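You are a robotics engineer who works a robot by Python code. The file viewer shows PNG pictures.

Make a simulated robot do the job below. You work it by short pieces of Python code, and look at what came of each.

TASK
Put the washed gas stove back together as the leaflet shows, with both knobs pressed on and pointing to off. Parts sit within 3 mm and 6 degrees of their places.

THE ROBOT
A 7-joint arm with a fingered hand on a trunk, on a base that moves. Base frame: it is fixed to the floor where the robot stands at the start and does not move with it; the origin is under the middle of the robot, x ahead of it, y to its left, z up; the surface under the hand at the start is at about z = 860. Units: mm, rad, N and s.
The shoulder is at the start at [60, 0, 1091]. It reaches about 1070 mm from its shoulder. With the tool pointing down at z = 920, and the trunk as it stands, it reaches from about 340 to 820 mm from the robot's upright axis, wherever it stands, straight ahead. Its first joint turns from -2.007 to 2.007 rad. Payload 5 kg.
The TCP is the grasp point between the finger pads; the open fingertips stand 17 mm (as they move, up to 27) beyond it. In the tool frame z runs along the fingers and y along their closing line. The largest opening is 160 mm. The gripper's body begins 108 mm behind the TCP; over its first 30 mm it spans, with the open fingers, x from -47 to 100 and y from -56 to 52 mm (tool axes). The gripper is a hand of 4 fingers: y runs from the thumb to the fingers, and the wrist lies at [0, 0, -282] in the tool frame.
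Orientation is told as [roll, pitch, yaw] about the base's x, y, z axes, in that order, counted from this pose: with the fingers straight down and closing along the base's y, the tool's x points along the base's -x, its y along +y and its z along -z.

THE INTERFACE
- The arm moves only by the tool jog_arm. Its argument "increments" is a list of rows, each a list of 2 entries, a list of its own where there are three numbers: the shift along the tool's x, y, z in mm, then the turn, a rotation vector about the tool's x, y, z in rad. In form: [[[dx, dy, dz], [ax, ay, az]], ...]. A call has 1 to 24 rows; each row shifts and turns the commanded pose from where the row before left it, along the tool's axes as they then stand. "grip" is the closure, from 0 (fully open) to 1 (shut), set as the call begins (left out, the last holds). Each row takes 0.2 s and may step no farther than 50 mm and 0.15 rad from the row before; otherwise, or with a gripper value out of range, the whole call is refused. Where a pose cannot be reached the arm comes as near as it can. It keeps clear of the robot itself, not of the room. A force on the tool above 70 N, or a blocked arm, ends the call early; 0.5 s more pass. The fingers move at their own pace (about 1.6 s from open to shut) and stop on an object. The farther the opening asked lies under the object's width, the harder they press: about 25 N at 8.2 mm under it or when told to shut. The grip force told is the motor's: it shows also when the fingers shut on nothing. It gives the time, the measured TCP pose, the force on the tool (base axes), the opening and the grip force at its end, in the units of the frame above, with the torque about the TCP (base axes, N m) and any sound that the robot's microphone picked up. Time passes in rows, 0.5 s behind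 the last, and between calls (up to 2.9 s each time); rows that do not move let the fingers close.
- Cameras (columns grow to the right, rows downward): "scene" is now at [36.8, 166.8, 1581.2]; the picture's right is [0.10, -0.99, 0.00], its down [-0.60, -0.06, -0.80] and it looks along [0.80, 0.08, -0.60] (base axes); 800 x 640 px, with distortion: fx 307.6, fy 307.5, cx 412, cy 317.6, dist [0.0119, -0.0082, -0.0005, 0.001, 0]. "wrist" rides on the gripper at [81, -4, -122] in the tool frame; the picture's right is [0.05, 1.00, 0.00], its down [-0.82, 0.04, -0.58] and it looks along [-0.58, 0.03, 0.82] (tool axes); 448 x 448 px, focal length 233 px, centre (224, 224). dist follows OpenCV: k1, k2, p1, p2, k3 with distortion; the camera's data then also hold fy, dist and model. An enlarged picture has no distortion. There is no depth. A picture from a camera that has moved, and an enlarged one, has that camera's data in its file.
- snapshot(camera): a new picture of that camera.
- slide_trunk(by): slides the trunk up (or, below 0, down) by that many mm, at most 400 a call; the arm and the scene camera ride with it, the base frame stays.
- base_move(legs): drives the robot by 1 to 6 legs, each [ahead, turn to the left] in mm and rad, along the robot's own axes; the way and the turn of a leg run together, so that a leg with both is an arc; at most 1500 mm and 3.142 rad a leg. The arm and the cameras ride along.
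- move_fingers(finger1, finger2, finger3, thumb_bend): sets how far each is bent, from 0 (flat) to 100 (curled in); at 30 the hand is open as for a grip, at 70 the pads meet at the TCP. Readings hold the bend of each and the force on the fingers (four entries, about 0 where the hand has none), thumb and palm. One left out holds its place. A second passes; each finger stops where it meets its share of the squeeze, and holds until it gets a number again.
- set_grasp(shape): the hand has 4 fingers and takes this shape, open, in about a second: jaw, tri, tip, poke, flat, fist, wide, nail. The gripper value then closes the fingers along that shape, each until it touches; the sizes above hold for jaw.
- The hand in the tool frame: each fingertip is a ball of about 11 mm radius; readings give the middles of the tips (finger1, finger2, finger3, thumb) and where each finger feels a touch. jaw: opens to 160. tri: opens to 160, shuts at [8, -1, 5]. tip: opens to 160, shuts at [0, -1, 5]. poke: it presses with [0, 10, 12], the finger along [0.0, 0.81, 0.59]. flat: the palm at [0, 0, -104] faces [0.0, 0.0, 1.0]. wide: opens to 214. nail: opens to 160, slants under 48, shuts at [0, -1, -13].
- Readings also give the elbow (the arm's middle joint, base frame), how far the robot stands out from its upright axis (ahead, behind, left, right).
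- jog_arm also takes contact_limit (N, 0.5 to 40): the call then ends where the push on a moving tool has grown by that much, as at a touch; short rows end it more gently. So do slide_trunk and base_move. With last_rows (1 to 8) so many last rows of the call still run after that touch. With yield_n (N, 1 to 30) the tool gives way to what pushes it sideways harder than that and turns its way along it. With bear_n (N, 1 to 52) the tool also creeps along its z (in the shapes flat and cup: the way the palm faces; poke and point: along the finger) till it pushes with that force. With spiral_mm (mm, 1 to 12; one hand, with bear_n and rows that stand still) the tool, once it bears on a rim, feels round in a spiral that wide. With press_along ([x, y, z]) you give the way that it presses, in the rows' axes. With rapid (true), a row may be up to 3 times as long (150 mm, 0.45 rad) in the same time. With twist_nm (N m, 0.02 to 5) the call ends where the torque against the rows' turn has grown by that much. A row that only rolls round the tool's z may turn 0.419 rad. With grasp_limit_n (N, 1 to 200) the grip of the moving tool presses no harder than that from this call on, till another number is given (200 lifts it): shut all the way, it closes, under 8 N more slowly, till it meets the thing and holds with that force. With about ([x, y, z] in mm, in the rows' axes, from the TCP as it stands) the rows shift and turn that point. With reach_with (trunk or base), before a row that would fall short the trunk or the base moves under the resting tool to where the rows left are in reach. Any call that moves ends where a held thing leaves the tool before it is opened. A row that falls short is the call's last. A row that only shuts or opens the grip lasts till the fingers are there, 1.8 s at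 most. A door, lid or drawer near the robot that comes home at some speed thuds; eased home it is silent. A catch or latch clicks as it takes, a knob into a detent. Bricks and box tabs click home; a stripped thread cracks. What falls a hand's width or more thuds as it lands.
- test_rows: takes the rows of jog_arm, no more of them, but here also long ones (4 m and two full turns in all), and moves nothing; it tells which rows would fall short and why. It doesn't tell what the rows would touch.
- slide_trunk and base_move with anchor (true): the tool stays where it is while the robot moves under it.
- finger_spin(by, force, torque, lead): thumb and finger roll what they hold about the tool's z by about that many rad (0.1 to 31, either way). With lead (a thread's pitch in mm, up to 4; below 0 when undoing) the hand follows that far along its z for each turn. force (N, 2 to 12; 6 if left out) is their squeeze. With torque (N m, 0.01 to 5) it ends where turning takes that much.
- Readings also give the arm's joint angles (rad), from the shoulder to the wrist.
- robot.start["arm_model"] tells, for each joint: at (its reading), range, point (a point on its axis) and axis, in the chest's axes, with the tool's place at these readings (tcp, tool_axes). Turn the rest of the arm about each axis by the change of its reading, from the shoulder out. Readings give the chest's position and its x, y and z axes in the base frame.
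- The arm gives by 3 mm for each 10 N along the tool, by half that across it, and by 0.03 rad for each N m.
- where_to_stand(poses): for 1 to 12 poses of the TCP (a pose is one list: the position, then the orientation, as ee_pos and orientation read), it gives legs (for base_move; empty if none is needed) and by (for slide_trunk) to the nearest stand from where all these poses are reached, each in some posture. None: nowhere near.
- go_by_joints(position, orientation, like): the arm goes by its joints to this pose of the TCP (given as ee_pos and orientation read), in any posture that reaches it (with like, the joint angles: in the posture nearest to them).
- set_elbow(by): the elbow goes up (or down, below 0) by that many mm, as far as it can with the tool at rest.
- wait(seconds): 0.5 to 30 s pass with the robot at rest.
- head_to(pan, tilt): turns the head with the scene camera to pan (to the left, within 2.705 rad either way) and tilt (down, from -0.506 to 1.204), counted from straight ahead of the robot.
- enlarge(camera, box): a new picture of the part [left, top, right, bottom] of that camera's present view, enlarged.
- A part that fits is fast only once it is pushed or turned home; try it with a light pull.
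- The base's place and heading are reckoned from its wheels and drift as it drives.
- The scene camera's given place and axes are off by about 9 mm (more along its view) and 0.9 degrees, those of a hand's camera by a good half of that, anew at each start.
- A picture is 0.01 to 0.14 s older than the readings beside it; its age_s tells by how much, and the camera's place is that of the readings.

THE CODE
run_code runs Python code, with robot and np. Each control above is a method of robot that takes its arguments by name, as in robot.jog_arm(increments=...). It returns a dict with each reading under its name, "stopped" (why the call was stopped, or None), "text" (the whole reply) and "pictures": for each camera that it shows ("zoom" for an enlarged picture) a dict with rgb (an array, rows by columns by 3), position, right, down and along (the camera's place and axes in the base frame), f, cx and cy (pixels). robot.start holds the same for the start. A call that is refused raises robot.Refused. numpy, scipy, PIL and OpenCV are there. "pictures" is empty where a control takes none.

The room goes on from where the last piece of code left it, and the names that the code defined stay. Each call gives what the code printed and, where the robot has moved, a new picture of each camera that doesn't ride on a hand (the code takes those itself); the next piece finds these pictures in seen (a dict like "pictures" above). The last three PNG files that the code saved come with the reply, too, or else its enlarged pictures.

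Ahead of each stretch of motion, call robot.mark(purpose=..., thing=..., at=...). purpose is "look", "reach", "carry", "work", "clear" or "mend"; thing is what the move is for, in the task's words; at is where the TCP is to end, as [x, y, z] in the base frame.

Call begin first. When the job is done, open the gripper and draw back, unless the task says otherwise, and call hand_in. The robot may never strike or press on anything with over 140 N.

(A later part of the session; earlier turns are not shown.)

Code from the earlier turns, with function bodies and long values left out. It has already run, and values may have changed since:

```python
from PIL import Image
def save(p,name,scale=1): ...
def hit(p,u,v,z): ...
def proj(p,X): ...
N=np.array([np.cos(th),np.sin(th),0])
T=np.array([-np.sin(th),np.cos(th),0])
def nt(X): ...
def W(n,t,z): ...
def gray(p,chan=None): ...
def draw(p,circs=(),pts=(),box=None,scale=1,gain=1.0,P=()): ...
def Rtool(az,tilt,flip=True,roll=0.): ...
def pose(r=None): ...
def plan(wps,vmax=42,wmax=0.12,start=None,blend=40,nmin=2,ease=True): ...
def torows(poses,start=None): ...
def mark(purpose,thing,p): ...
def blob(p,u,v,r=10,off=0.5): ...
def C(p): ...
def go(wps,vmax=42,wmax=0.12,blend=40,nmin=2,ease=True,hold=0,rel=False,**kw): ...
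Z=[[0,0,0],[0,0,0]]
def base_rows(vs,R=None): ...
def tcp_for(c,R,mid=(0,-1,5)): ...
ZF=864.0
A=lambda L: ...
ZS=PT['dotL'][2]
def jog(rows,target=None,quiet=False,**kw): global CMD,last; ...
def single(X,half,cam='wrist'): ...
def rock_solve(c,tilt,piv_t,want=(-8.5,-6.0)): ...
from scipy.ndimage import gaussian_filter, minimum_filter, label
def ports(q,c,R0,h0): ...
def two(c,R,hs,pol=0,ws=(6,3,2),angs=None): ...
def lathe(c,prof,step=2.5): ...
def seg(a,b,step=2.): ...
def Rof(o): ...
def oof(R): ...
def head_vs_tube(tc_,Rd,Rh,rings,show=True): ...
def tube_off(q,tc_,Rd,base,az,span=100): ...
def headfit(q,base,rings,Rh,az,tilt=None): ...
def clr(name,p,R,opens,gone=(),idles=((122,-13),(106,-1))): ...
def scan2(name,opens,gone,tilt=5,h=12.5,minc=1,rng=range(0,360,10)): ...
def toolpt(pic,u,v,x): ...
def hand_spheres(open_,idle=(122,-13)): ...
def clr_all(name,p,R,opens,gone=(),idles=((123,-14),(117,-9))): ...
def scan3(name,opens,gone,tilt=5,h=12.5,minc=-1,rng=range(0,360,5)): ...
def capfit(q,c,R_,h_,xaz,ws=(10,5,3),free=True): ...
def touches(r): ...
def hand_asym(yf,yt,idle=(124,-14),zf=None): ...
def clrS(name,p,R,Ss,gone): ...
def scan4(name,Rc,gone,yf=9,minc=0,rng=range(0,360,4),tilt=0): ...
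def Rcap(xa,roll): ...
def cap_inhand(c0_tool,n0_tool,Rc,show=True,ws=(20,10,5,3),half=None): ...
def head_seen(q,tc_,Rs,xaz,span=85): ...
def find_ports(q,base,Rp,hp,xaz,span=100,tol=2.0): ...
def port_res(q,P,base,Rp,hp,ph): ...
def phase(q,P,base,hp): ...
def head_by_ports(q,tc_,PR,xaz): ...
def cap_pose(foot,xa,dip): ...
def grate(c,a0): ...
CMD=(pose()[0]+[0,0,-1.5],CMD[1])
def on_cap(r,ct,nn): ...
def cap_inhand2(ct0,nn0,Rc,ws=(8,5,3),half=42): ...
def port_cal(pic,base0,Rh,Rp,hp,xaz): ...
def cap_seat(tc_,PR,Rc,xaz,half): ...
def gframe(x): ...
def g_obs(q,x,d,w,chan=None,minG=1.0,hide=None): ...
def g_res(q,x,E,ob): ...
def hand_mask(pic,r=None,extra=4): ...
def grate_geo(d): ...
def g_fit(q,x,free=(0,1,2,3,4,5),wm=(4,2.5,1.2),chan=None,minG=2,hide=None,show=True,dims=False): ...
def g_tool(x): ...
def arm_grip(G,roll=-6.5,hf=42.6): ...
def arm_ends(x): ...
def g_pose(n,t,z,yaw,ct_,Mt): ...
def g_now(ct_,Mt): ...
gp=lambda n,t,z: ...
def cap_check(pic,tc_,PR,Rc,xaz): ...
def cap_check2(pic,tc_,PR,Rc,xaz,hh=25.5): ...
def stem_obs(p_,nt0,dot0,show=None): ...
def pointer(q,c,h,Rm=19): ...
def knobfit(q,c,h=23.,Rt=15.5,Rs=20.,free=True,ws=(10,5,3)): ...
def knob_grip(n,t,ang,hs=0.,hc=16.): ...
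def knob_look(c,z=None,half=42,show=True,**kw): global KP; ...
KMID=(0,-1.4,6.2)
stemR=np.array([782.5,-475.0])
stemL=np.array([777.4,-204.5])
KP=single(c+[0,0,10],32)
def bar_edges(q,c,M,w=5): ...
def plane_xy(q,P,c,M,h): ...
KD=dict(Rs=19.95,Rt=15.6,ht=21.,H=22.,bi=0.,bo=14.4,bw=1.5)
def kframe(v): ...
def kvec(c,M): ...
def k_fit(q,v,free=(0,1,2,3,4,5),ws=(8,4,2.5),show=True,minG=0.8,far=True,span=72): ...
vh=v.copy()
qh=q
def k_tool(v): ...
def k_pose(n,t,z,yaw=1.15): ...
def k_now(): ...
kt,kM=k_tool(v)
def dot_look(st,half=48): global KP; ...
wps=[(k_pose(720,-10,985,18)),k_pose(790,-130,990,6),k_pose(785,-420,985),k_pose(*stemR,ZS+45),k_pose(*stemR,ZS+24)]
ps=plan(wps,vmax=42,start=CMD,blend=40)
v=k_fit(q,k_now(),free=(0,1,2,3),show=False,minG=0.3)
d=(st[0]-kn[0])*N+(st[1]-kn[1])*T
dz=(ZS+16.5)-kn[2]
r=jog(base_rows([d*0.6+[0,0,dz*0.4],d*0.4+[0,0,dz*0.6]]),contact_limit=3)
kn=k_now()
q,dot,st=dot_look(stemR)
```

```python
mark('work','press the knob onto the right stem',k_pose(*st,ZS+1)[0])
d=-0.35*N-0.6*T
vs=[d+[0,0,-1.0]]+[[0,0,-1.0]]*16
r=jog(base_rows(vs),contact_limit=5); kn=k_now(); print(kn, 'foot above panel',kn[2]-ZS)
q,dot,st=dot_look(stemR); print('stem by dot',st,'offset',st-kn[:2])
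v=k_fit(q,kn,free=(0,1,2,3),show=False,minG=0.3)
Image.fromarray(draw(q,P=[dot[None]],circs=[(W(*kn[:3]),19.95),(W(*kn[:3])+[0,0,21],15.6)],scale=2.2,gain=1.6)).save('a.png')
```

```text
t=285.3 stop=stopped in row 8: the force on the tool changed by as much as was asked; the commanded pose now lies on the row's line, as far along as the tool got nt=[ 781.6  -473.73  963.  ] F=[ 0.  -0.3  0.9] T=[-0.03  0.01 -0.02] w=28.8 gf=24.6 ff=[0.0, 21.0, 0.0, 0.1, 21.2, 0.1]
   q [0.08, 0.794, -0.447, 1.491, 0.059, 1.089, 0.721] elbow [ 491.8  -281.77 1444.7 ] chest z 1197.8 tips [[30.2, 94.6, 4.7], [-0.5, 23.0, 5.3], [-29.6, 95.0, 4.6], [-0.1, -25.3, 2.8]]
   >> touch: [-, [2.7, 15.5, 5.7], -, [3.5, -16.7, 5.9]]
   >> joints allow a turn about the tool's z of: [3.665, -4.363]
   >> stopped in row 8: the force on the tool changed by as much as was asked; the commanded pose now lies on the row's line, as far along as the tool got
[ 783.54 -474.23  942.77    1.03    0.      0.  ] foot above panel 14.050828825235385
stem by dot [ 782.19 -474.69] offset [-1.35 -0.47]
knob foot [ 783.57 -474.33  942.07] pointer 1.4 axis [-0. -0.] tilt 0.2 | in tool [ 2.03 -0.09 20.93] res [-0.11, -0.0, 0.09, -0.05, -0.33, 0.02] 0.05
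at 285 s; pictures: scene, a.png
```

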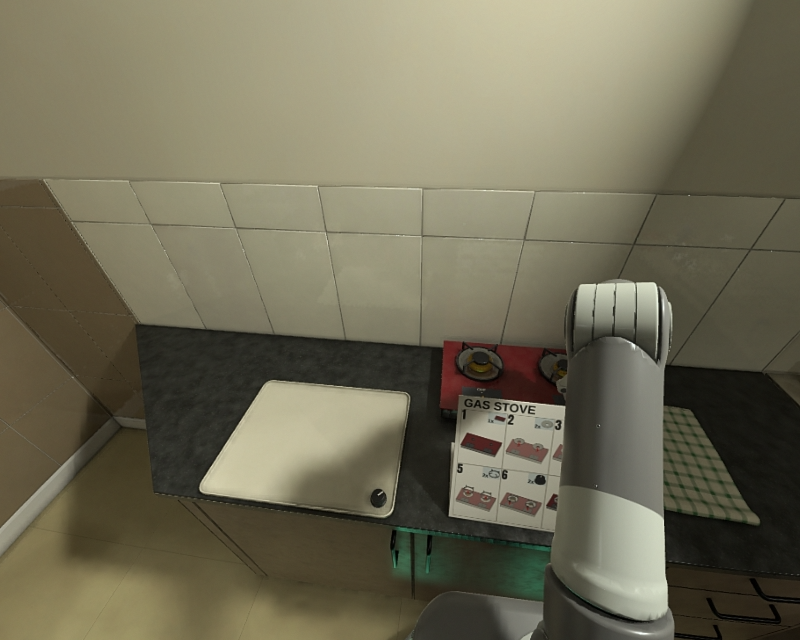

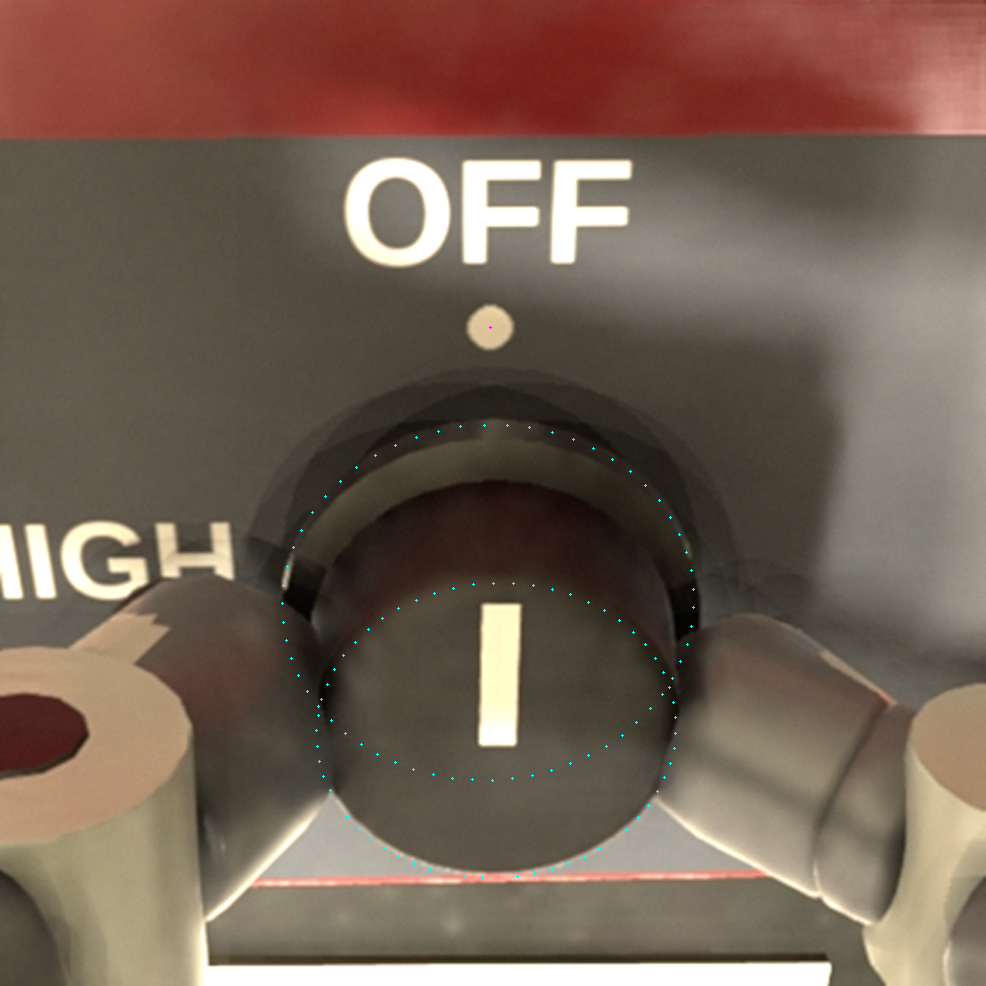

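```python
d=(st[0]-v[0])*N+(st[1]-v[1])*T; print(nt(d))
r=jog(base_rows([d+[0,0,0.3],[0,0,0]]+[[0,0,-1.0]]*15),contact_limit=5); kn=k_now(); print(kn, 'foot above panel',kn[2]-ZS)
q,dot,st=dot_look(stemR); print('stem by dot',st,'offset',st-kn[:2])
v=k_fit(q,kn,free=(0,1,2,3),show=False,minG=0.3)
Image.fromarray(draw(q,P=[dot[None]],circs=[(W(*kn[:3]),19.95),(W(*kn[:3])+[0,0,21],15.6)],scale=2.2,gain=1.6)).save('a.png')
```

```text
[-1.39 -0.36 -0.  ]
t=289.2 stop=stopped in row 17: the force on the tool changed by as much as was asked; the commanded pose now lies on the row's line, as far along as the tool got nt=[ 779.55 -473.47  950.2 ] F=[-1.3  0.   0.3] T=[ 0.05 -0.01  0.03] w=29.1 gf=25.6 ff=[0.0, 20.6, 0.1, 0.0, 21.8, 0.0]
   q [0.086, 0.81, -0.44, 1.499, 0.077, 1.061, 0.721] elbow [ 493.6  -283.75 1440.  ] chest z 1197.8 tips [[30.2, 94.6, 4.7], [-0.5, 23.0, 5.3], [-29.6, 95.0, 4.6], [-0.1, -25.3, 2.8]]
   >> touch: [-, [1.9, 16.2, 6.3], -, [2.3, -17.3, 6.8]]
   >> joints allow a turn about the tool's z of: [3.491, -4.363]
   >> heard: snap
   >> stopped in row 17: the force on the tool changed by as much as was asked; the commanded pose now lies on the row's line, as far along as the tool got
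[ 781.49 -473.95  929.97    1.03    0.01    0.  ] foot above panel 1.2503889820872018
stem by dot [ 782.39 -474.06] offset [ 0.9  -0.11]
knob foot [ 783.1  -473.91  931.07] pointer 1.1 axis [-0.   -0.01] tilt 0.3 | in tool [ 3.6  -0.22 19.13] res [-0.04, -0.01, 0.1, -0.03, -0.46, -0.22] 0.095
at 289 s; pictures: scene, a.png
```

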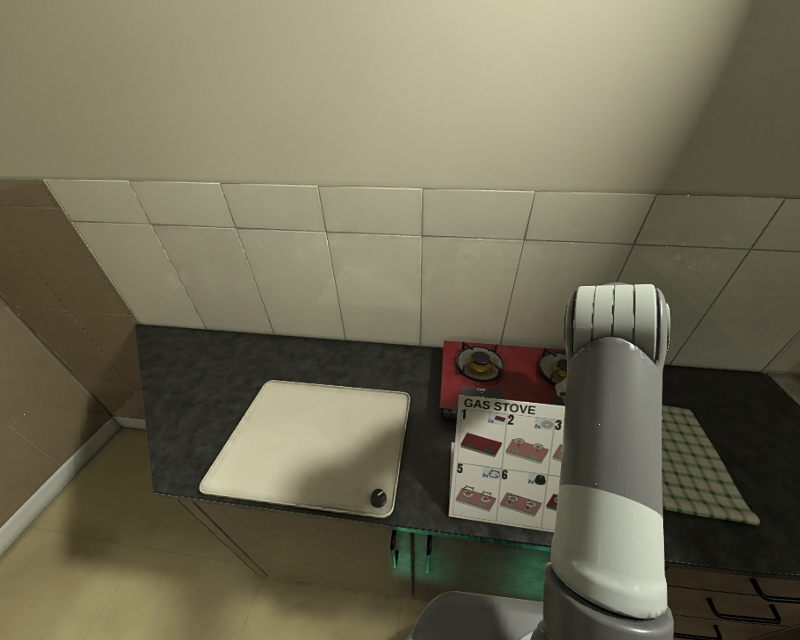

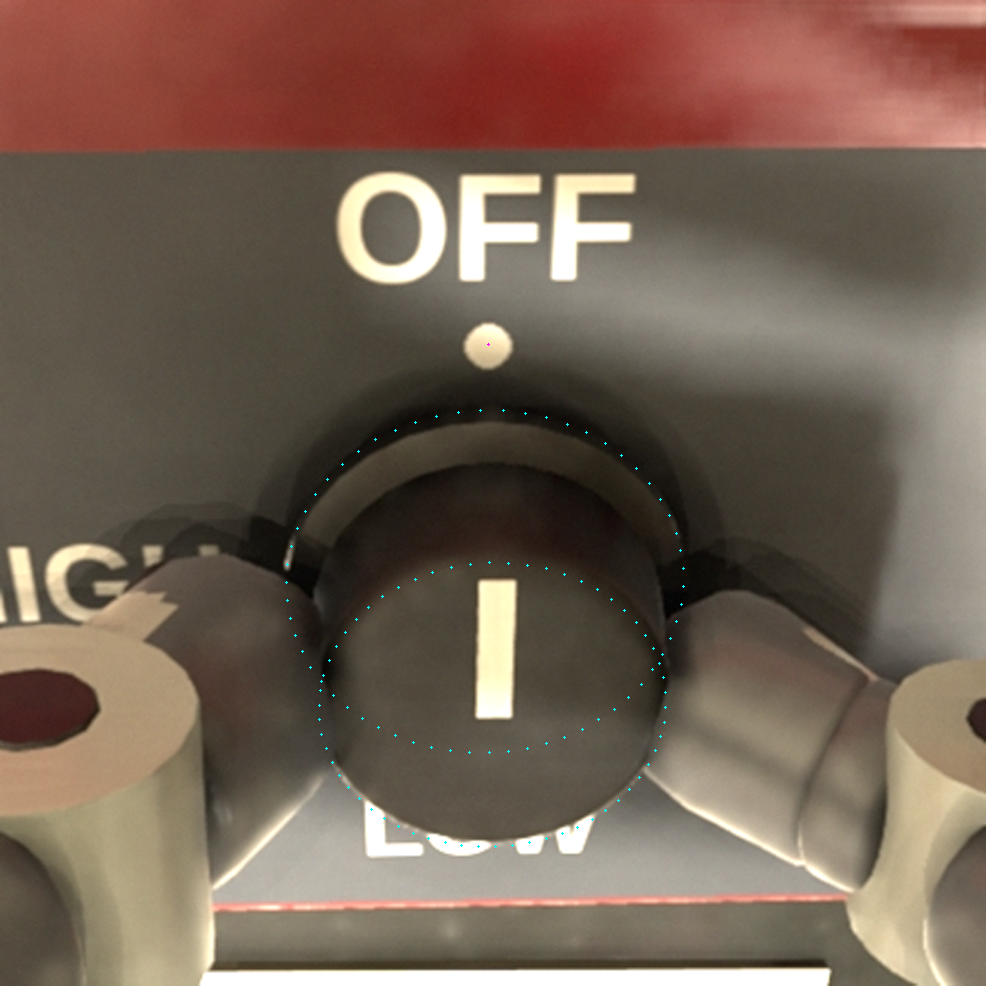

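```python
mark('work','light pull on the right knob',pose()[0]+[0,0,1])
z0=pose()[0][2]
r=jog(base_rows([[0,0,0.6]]*7),contact_limit=4); print('rose',pose()[0][2]-z0)
q,dot,st=dot_look(stemR); kn=k_now(); print('stem by dot',st)
v=k_fit(q,np.r_[st,ZS+1.2,1.15,0,0],free=(2,3),show=False,minG=0.3)
Image.fromarray(draw(q,P=[dot[None]],scale=2.2,gain=1.6)).save('a.png')
```

```text
t=290.6 stop=stopped in row 4: the force on the tool changed by as much as was asked; the commanded pose now lies on the row's line, as far along as the tool got nt=[ 779.51 -473.57  950.4 ] F=[-0.5  0.4 -0.4] T=[0.05 0.05 0.01] w=29.0 gf=25.0 ff=[0.0, 20.2, 0.1, 0.1, 21.6, 0.1]
   q [0.086, 0.808, -0.44, 1.499, 0.077, 1.061, 0.721] elbow [ 493.6  -283.75 1440.  ] chest z 1197.8 tips [[30.2, 94.6, 4.7], [-0.5, 23.0, 5.3], [-29.6, 95.0, 4.6], [-0.1, -25.3, 2.8]]
   >> touch: [-, [2.6, 16.0, 5.4], -, [2.2, -16.8, 6.3]]
   >> joints allow a turn about the tool's z of: [3.491, -4.363]
   >> stopped in row 4: the force on the tool changed by as much as was asked; the commanded pose now lies on the row's line, as far along as the tool got
rose 0.1999999999999318
stem by dot [ 782.41 -474.08]
knob foot [ 782.41 -474.08  930.26] pointer 1.1 axis [0. 0.] tilt 0.0 | in tool [ 2.94 -0.16 20.14] res [0.24, 0.01, 0.09, -0.05, -0.37, -0.03] 0.103
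at 291 s; pictures: scene, a.png
```

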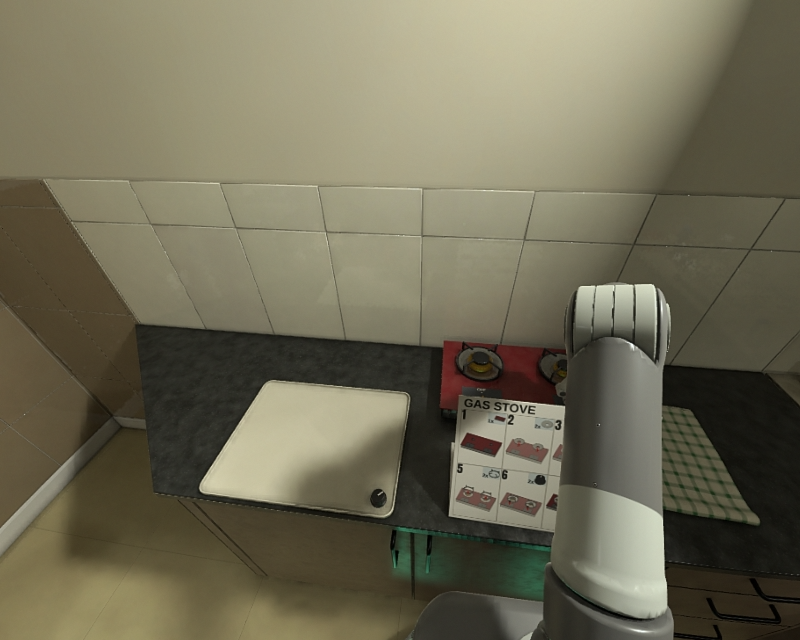

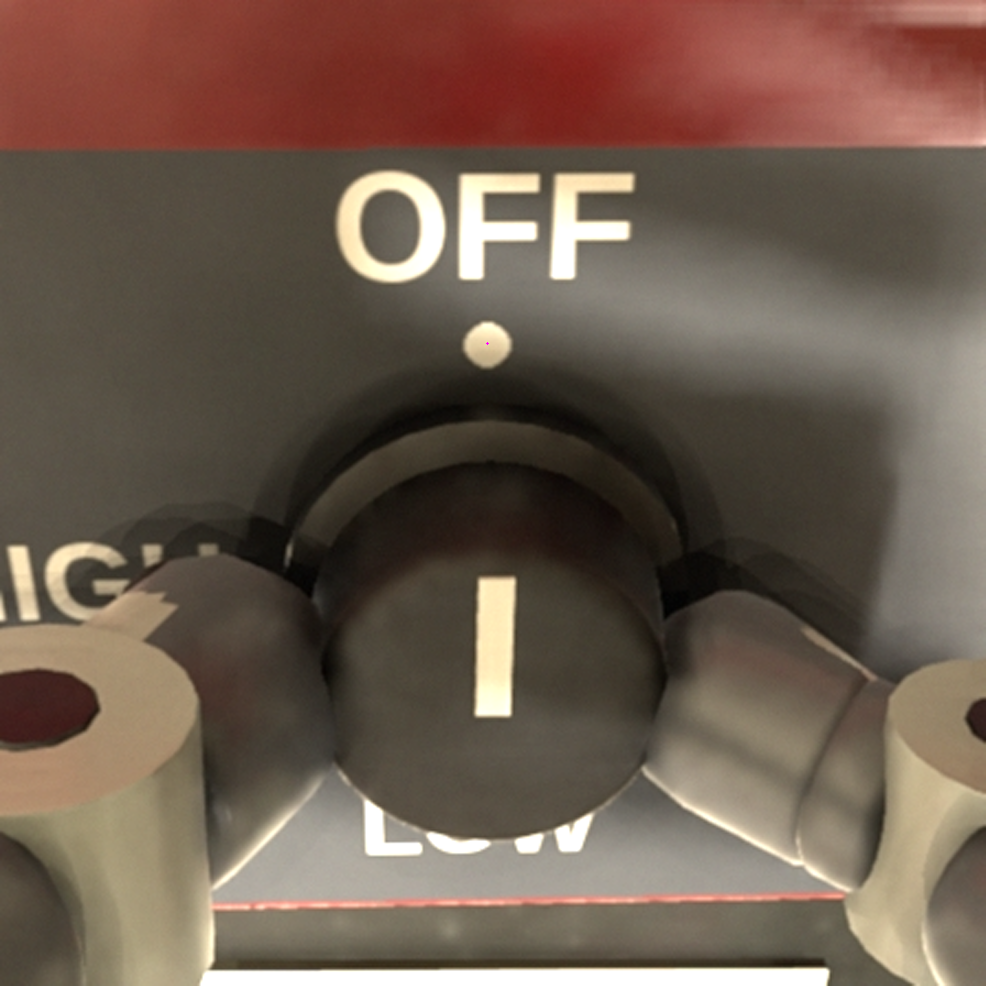

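```python
p0,R0_=pose(); mark('clear','right knob',p0+[0,0,42])
r=jog([Z],grip=1-46/160); print(r['finger forces'])
if max(r['finger forces'])<1.5:
    r=jog(base_rows([[0,0,8],[0,0,16],[0,0,18]]))
    q,dot,st=dot_look(stemR,half=55); print('stem by dot',st)
    vR=k_fit(q,np.r_[st,ZS+1.2,1.15,0,0],free=(0,1,3),show=False,minG=0.3); vR=k_fit(q,vR,free=(0,1,2,3),show=False,minG=0.3); KPR=KP
    Image.fromarray(draw(q,P=[dot[None]],scale=2.2,gain=1.6)).save('a.png')
gK,RK=knob_grip(486.2,52.3,-47.3); gK=tcp_for(W(486.2,52.3,ZF+16),RK,KMID)
Rh=lambda h:Rtool(h,0,True,-2.4)
wps=[(W(785,-400,1003),Rh(0)),(W(780,-10,1003),Rh(0)),(W(670,75,985),Rh(-16)),(gK+[0,0,65],RK),(gK+[0,0,24],RK)]
ps=plan(wps,vmax=46,start=CMD,blend=45); print(len(ps))
for p_,R_ in ps:
    S=np.array([np.r_[nt(p_+R_@c_),r_] for _,c_,r_ in hand_spheres(46,(125,-14))]); dn=np.maximum(S[:,0]-665,530-S[:,0]).clip(0); dt=(S[:,1]+125).clip(0); print(nt(p_).round(0),round((np.hypot(dn,dt)-S[:,3]).min()),end='; ')
print(robot.test_rows(increments=torows(ps,CMD)[:24])['text'])
```

```text
t=292.1 stop=None nt=[ 779.72 -473.86  950.5 ] F=[ 1.2  0.6 -0.6] T=[-0.01 -0.03  0.03] w=46.7 gf=0.1 ff=[0.0, 0.0, 0.1, 0.0, 0.0, 0.0]
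   q [0.086, 0.808, -0.442, 1.499, 0.075, 1.061, 0.723] elbow [ 493.6  -283.75 1440.  ] chest z 1197.8 tips [[30.4, 123.6, -13.6], [0.5, 33.8, 6.3], [-29.8, 120.3, -9.9], [0.1, -35.4, 4.1]]
   >> mean force: [-0.39, 0.46, -0.16]
   >> joints allow a turn about the tool's z of: [3.491, -4.363]
[0.0, 0.0, 0.1, 0.0, 0.0, 0.0]
t=293.2 stop=None nt=[ 779.03 -473.7   992.7 ] F=[ 0.4 -0.2 -0.6] T=[ 0.01  0.04 -0.02] w=46.7 gf=0.0 ff=[0.0, 0.0, 0.0, 0.0, 0.0, 0.0]
   q [0.07, 0.749, -0.463, 1.487, 0.024, 1.145, 0.71] elbow [ 484.98 -283.85 1458.9 ] chest z 1197.8 tips [[30.3, 123.9, -15.0], [0.5, 33.8, 6.3], [-29.3, 121.1, -12.2], [0.1, -35.4, 4.1]]
   >> joints allow a turn about the tool's z of: [3.665, -4.363]
stem by dot [ 782.21 -474.38]
knob foot [ 782.08 -474.36  929.92] pointer 0.2 axis [0. 0.] tilt 0.0 | in tool [ 3.18 -1.36 62.76] res [-0.01, 0.01, 0.06, -0.12, -0.36, 0.02] 0.085
knob foot [ 782.11 -474.35  930.  ] pointer 0.2 axis [0. 0.] tilt 0.0 | in tool [ 3.22 -1.37 62.68] res [-0.02, -0.01, 0.06, -0.12, -0.35, 0.02] 0.081
21
[ 781. -458.  995.] 70; [ 783. -427.  999.] 73; [ 785. -382. 1003.] 75; [ 784. -337. 1003.] 75; [ 784. -292. 1003.] 75; [ 783. -247. 1003.] 74; [ 782. -201. 1003.] 73; [ 782. -156. 1003.] 73; [ 781. -111. 1003.] 72; [ 781.  -66. 1003.] 72; [ 775.  -23. 1002.] 66; [752.  11. 998.] 39; [717.  38. 993.] 34; [682.  62. 987.] 50; [644.  71. 980.] 57; [606.  67. 973.] 56; [568.  62. 966.] 56; [529.  57. 959.] 79; [493.  53. 950.] 112; [485.  52. 926.] 118; [485.  52. 910.] 118; every row is in reach
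fingertips at the last pose, as now bent (base frame): [[405.0, 100.0, 930.0], [420.0, 193.0, 905.0], [353.0, 130.0, 927.0], [451.0, 254.0, 904.0]]
at 293 s; pictures: scene, a.png
```

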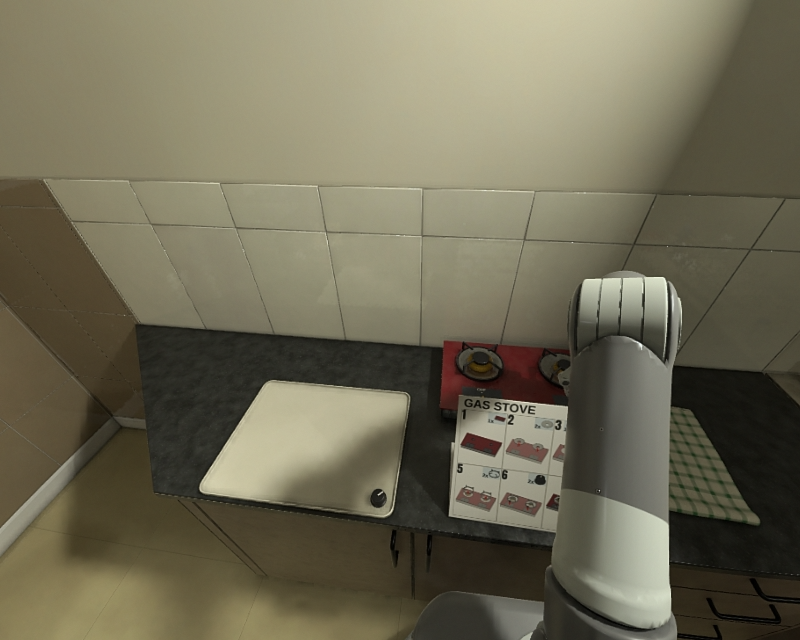

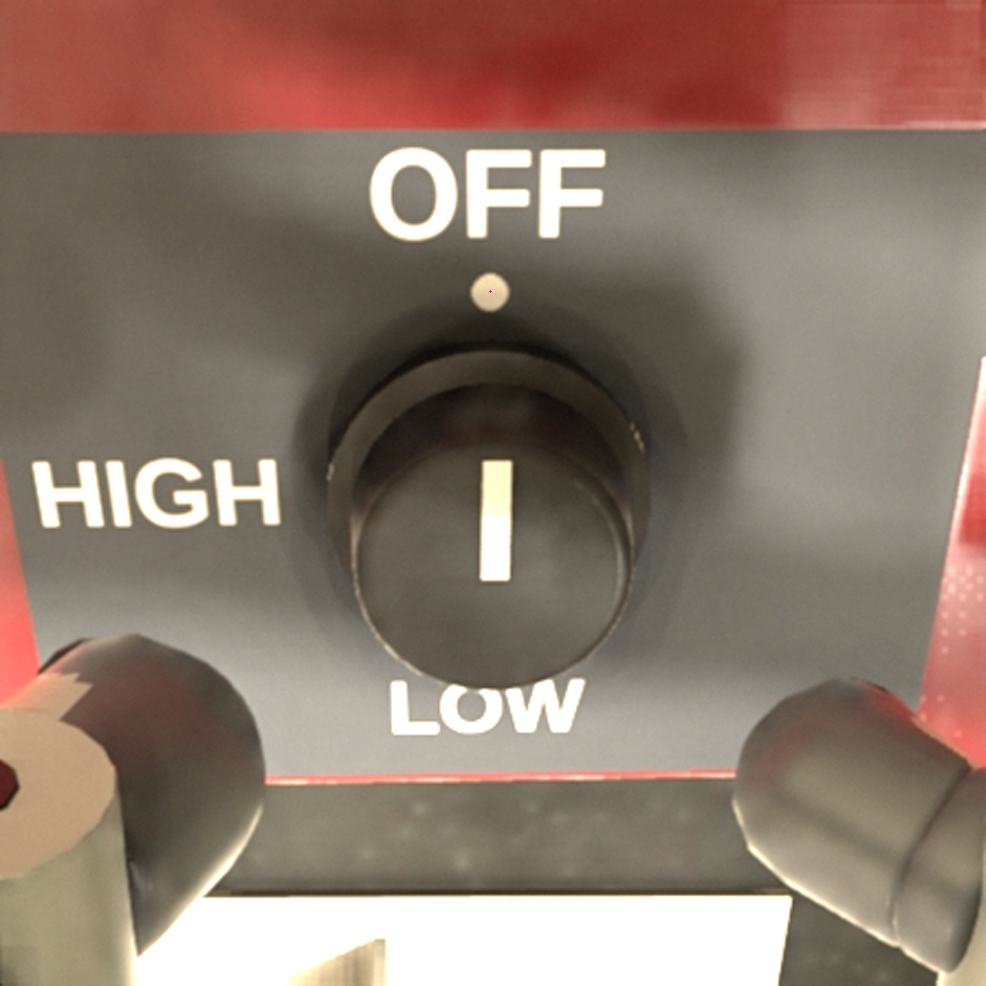

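```python
mark('reach','second knob',gK)
r=go(wps,vmax=46,blend=45,grip=1-44/160)
cK,aK=knob_look(W(486.2,52.3,ZF),ws=(18,6,3))
v=k_fit(C(KP),np.r_[nt(cK),aK,0,0],free=(0,1,2,3),show=False)
```

```text
t=297.9 stop=None nt=[486.62  51.44 909.3 ] F=[0.6 0.4 0.5] T=[ 0.   -0.01  0.01] w=44.8 gf=0.1 ff=[0.0, 0.0, 0.0, 0.0, 0.0, 0.0] err=[ 1.27 -0.1  -0.95] rot=[-0.23  0.19 -0.11]
   q [-1.283, 0.578, -0.592, 2.164, 0.387, 0.707, 2.546] elbow [ 273.53  -28.42 1504.6 ] chest z 1197.8 tips [[30.6, 124.9, -14.4], [0.2, 32.6, 6.8], [-29.4, 125.5, -15.6], [0.1, -35.4, 4.1]]
   >> joints allow a turn about the tool's z of: [1.571, -6.283]
knob [486.23  53.04 864.  ] Rs,Rt,h [20.05 15.6  21.  ] res 0.007 75 65
   pointer inner end rel [-0.17  0.12 21.8 ] heading -47.4 width 3.11 | grip point in tool [-1.42 -2.14 29.23]
knob foot [486.43  52.84 864.4 ] pointer -47.6 axis [0. 0.] tilt 0.0 | in tool [-1.12 -2.89 44.81] res [0.0, 0.0, 0.09, -0.08, -0.21, 0.12] 0.044
at 298 s; pictures: scene, a.png
```

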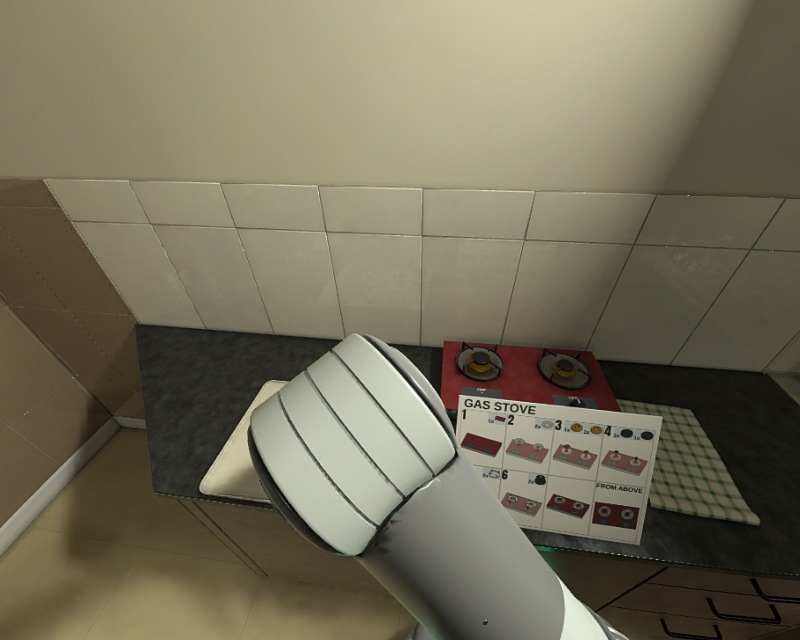

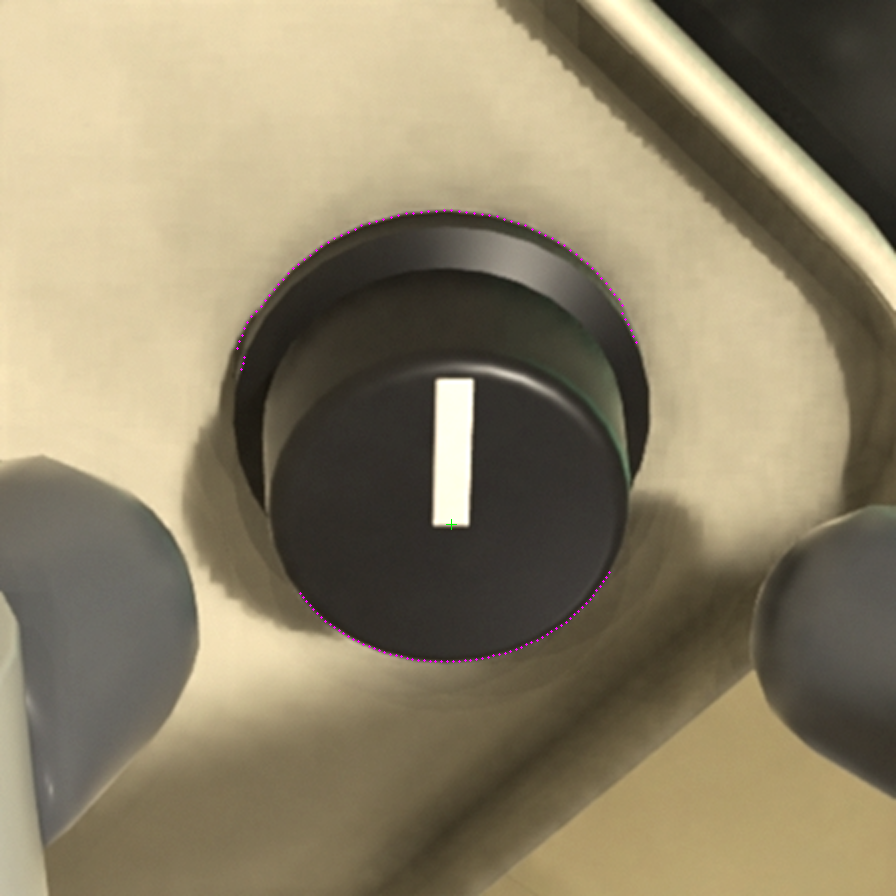

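```python
KM2=np.array([0.0,0.6,5.6]); cK=W(*v[:3])
p0,R0_=pose(); d=cK+[0,0,16]-(p0+R0_@KM2); print(nt(d)); dxy=np.r_[d[:2],0]
vs=[dxy*0.6+[0,0,d[2]*0.22],dxy*0.4+[0,0,d[2]*0.3],[0,0,d[2]*0.28],[0,0,d[2]*0.2]]
r=jog(base_rows(vs),contact_limit=4); touches(r)
cK,aK=knob_look(np.r_[cK[:2],ZF]); v=k_fit(C(KP),np.r_[nt(cK),aK,0,0],free=(0,1,2,3),show=False)
```

```text
[  0.47   1.96 -23.33]
t=299.2 stop=None nt=[487.45  53.05 885.4 ] F=[-0.1  0.3  0.5] T=[ 0.    0.01 -0.02] w=44.8 gf=0.1 ff=[0.0, 0.0, 0.0, 0.0, 0.0, 0.0]
   q [-1.246, 0.63, -0.548, 2.154, 0.449, 0.66, 2.52] elbow [ 281.83  -16.41 1492.3 ] chest z 1197.8 tips [[30.6, 124.9, -14.4], [0.2, 32.6, 6.8], [-29.4, 125.5, -15.6], [0.1, -35.4, 4.1]]
   >> joints allow a turn about the tool's z of: [1.571, -6.283]
   f1 ball nt [414.81 -52.1   41.62]
   f2 ball nt [462.95  31.12  16.14]
   f3 ball nt [374.64  -7.52  42.91]
   th ball nt [513.86  76.28  15.64]
knob [486.37  52.31 864.  ] Rs,Rt,h [19.95 15.4  21.  ] res 0.044 75 65
   pointer inner end rel [-0.16  0.1  21.8 ] heading -47.4 width 3.1 | grip point in tool [-0.16  1.04  5.46]
knob foot [486.15  52.48 863.4 ] pointer -47.6 axis [0. 0.] tilt 0.0 | in tool [-0.41  0.32 22.04] res [0.0, 0.0, 0.08, -0.09, -0.27, 0.11] 0.048
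at 299 s; pictures: scene, a.png
```

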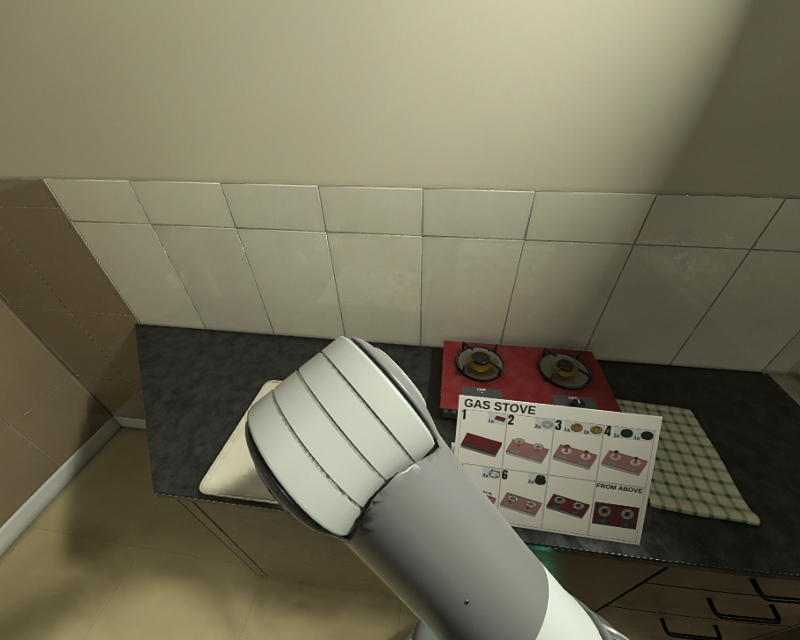

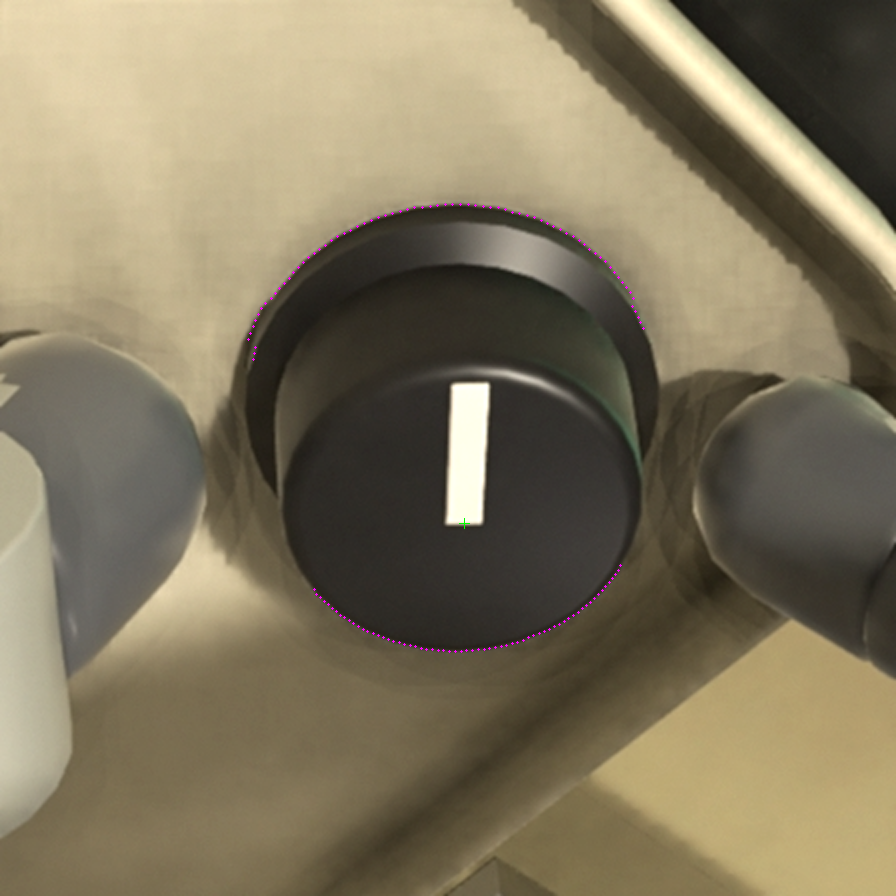

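```python
r=jog([Z],grip=1-19/160,grasp_limit_n=26); touches(r)
if r['finger forces'][1]<18: r=jog([Z,Z]); touches(r)
kt,kM=k_tool(np.r_[v[:2],ZF-0.3,v[3],0,0])
if r['finger forces'][1]>15 and r['gripper_width']>25:
    mark('carry','second knob onto the left stem',W(*stemL,ZS+22))
    r=jog(base_rows([[0,0,4],[0,0,10],[0,0,16],[0,0,15]])); touches(r)
    p1,R1_=pose(); KP=single(p1+R1_@kt+[0,0,10],32); q=C(KP); v=k_fit(q,k_now(),free=(0,1,2,3),show=False); v=k_fit(q,v); qh=q
```

```text
t=300.3 stop=None nt=[487.33  52.99 885.5 ] F=[ 0.5  0.5 -0.5] T=[ 0.    0.03 -0.02] w=30.8 gf=25.3 ff=[0.1, 21.6, 0.0, 0.1, 21.5, 0.0]
   q [-1.246, 0.628, -0.548, 2.154, 0.449, 0.658, 2.52] elbow [ 281.83  -16.41 1492.3 ] chest z 1197.8 tips [[29.1, 113.1, -6.3], [-0.2, 22.7, 5.1], [-29.8, 112.7, -5.0], [-0.2, -25.8, 2.4]]
   >> mean force: [0.21, -0.15, 0.22]
   >> touch: [-, [1.5, 16.9, 5.3], -, [-1.1, -17.7, 3.7]]
   >> joints allow a turn about the tool's z of: [1.571, -6.283]
   f1 ball nt [422.22 -43.47  33.08]
   f2 ball nt [470.03  37.96  17.47] touch h 17.0 d [ 1.7 -5.8  0.2]
   f3 ball nt [383.45   0.87  31.82]
   th ball nt [506.41  70.15  17.89] touch h 17.0 d [-0.9  8.1  1.3]
t=301.6 stop=None nt=[486.26  53.84 929.9 ] F=[-0.3 -1.   0.6] T=[-0.03  0.01  0.  ] w=30.9 gf=24.1 ff=[0.0, 21.5, 0.0, 0.1, 21.5, 0.0]
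   q [-1.319, 0.536, -0.634, 2.159, 0.332, 0.759, 2.567] elbow [ 259.85  -37.7  1516.9 ] chest z 1197.8 tips [[30.0, 96.2, 4.1], [-0.2, 22.7, 5.1], [-29.8, 95.5, 4.8], [-0.2, -25.8, 2.4]]
   >> touch: [-, [0.3, 16.0, 6.3], -, [-1.5, -16.4, 3.9]]
   >> joints allow a turn about the tool's z of: [1.745, -6.283]
   f1 ball nt [434.02 -32.43  66.26]
   f2 ball nt [468.96  38.81  61.87] touch h 60.4 d [ 0.5 -6.7  1.2]
   f3 ball nt [394.89  12.8   65.65]
   th ball nt [505.34  70.99  62.29] touch h 61.2 d [-1.3  9.4  1.5]
knob foot [485.8   53.92 909.12] pointer -44.8 axis [ 0. -0.] tilt 0.1 | in tool [-0.32 -0.69 20.77] res [-0.01, 0.0, 0.09, -0.01, -0.21, 0.09] 0.031
knob foot [485.69  53.89 909.1 ] pointer -45.6 axis [0.01 0.  ] tilt 0.7 | in tool [-0.37 -0.58 20.79] res [-0.0, -0.0, 0.06, -0.06, -0.22, 0.0] 0.033
at 302 s; pictures: scene, a.png
```

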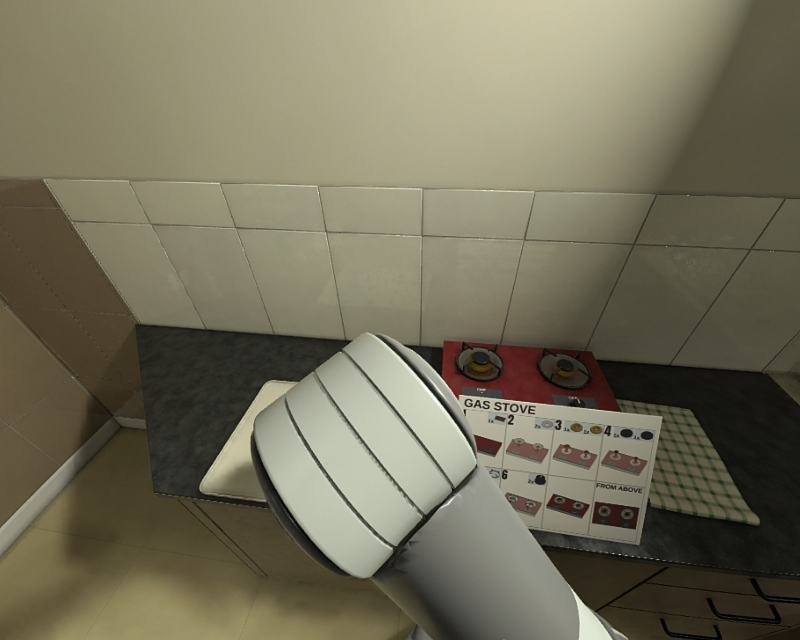

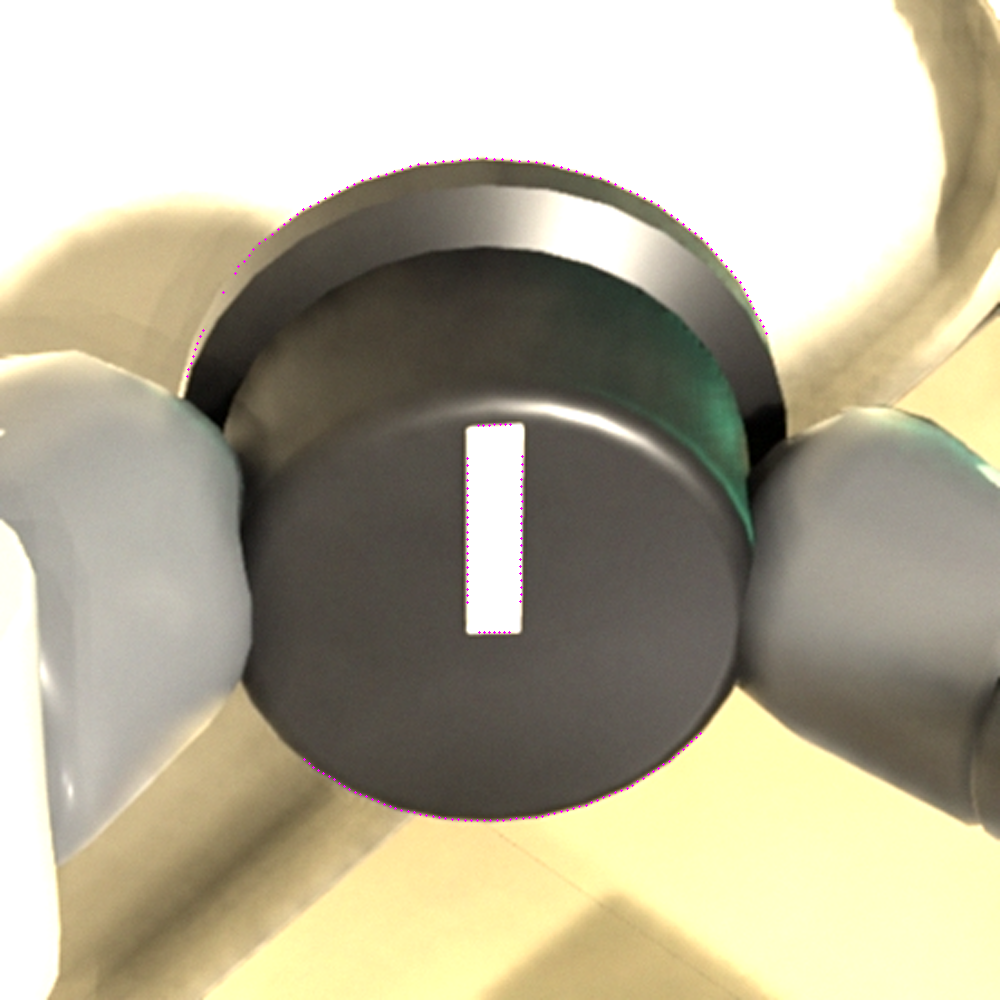

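```python
v[4:]*=0.6; kt,kM=k_tool(v)
wps=[k_pose(665,78,965,-12),k_pose(778,-10,980),k_pose(778,-170,975),k_pose(*stemL,ZS+40),k_pose(*stemL,ZS+22)]
ps=plan(wps,vmax=42,start=CMD,blend=45); print(len(ps)); cl=[]
for p_,R_ in ps:
    S=np.array([np.r_[nt(p_+R_@c_),r_] for _,c_,r_ in hand_spheres(30,(110,-3))]); dn=np.maximum(S[:,0]-665,530-S[:,0]).clip(0); dt=(S[:,1]+125).clip(0); cl.append((np.hypot(dn,dt)-S[:,3]).min())
print(np.round(cl))
if min(cl)>20:
    mark('carry','second knob onto the left stem',k_pose(*stemL,ZS+1)[0])
    r=go(wps,vmax=42,blend=45,hold=1); kn=k_now(); print(kn)
    q,dot,st=dot_look(stemL); print('stem by dot',st,'offset',st-kn[:2])
    v=k_fit(q,kn,free=(0,1,2,3),show=False,minG=0.3)
    Image.fromarray(draw(q,P=[dot[None]],circs=[(W(*kn[:3]),19.95),(W(*kn[:3])+[0,0,21],15.6)],scale=2.2,gain=1.6)).save('a.png')
```

```text
16
[109.  88.  70.  71.  73.  71.  65.  43.  46.  62.  67.  67.  67.  67.  66.  66.]
t=305.4 stop=None nt=[ 775.38 -205.43  974.2 ] F=[ 0.  -0.1 -0.5] T=[ 0.    0.   -0.03] w=30.8 gf=24.6 ff=[0.0, 21.6, 0.1, 0.1, 21.4, 0.0] err=[-2.38 -1.19  2.68] rot=[-0.12 -0.23 -0.15]
   q [-0.403, 0.696, -0.464, 1.642, 0.045, 1.033, 1.192] elbow [ 449.56 -155.03 1473.7 ] chest z 1197.8 tips [[29.9, 94.9, 4.7], [-0.2, 22.7, 5.1], [-29.8, 95.5, 4.8], [-0.2, -25.8, 2.4]]
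   >> touch: [-, [0.9, 16.1, 5.4], -, [-0.6, -17.0, 4.0]]
   >> joints allow a turn about the tool's z of: [3.142, -4.887]
[ 775.08 -205.75  953.4     1.     -0.     -0.  ]
stem by dot [ 775.8  -205.24] offset [0.73 0.52]
knob foot [ 774.82 -205.7   952.64] pointer 1.7 axis [-0.  0.] tilt 0.3 | in tool [-0.63 -0.66 21.55] res [-0.01, 0.0, 0.09, -0.04, -0.36, -0.02] 0.049
at 305 s; pictures: scene, a.png
```

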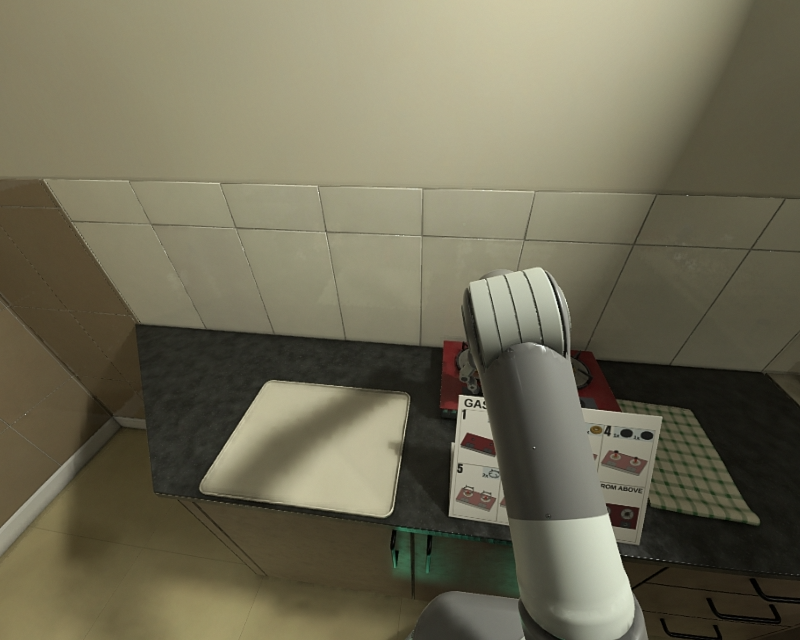

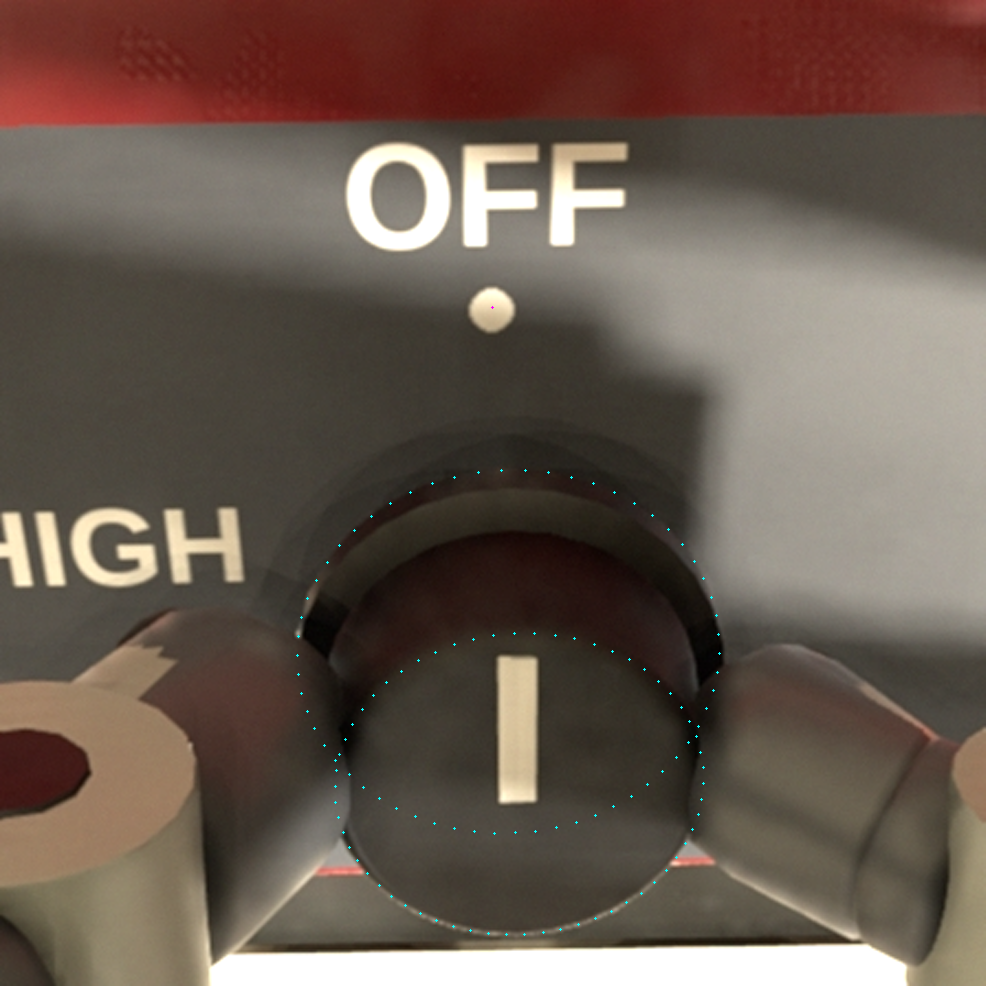

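```python
d=0.7*N+0.5*T; dz=(ZS+16.2)-kn[2]+0.4
r=jog(base_rows([d*0.6+[0,0,dz*0.4],d*0.4+[0,0,dz*0.4],[0,0,dz*0.2]]),contact_limit=3); kn=k_now(); print(kn)
q,dot,st=dot_look(stemL); v=k_fit(q,kn,free=(0,1,2,3),show=False,minG=0.3); print('stem by dot',st,'offset',st-kn[:2],st-v[:2])
Image.fromarray(draw(q,P=[dot[None]],circs=[(W(*kn[:3]),19.95),(W(*kn[:3])+[0,0,21],15.6)],scale=2.2,gain=1.6)).save('a.png')
```

```text
t=306.3 stop=None nt=[ 777.31 -204.04  965.3 ] F=[0.6 0.1 0.1] T=[-0.02 -0.01 -0.01] w=30.8 gf=25.5 ff=[0.0, 21.5, 0.0, 0.1, 21.5, 0.0]
   q [-0.401, 0.71, -0.459, 1.641, 0.054, 1.019, 1.194] elbow [ 455.07 -152.98 1471.5 ] chest z 1197.8 tips [[29.9, 94.9, 4.7], [-0.2, 22.7, 5.1], [-29.8, 95.5, 4.8], [-0.2, -25.8, 2.4]]
   >> touch: [-, [1.1, 16.3, 6.0], -, [-0.8, -16.7, 3.8]]
   >> joints allow a turn about the tool's z of: [3.142, -4.887]
[ 776.97 -204.36  944.5     1.     -0.     -0.  ]
knob foot [ 775.1  -204.4   941.93] pointer 1.6 axis [-0.  0.] tilt 0.2 | in tool [-2.25 -0.59 23.36] res [-0.0, -0.0, 0.11, -0.09, -0.16, 0.22] 0.108
stem by dot [ 776.53 -204.43] offset [-0.45 -0.07] [ 1.43 -0.02]
at 306 s; pictures: scene, a.png
```

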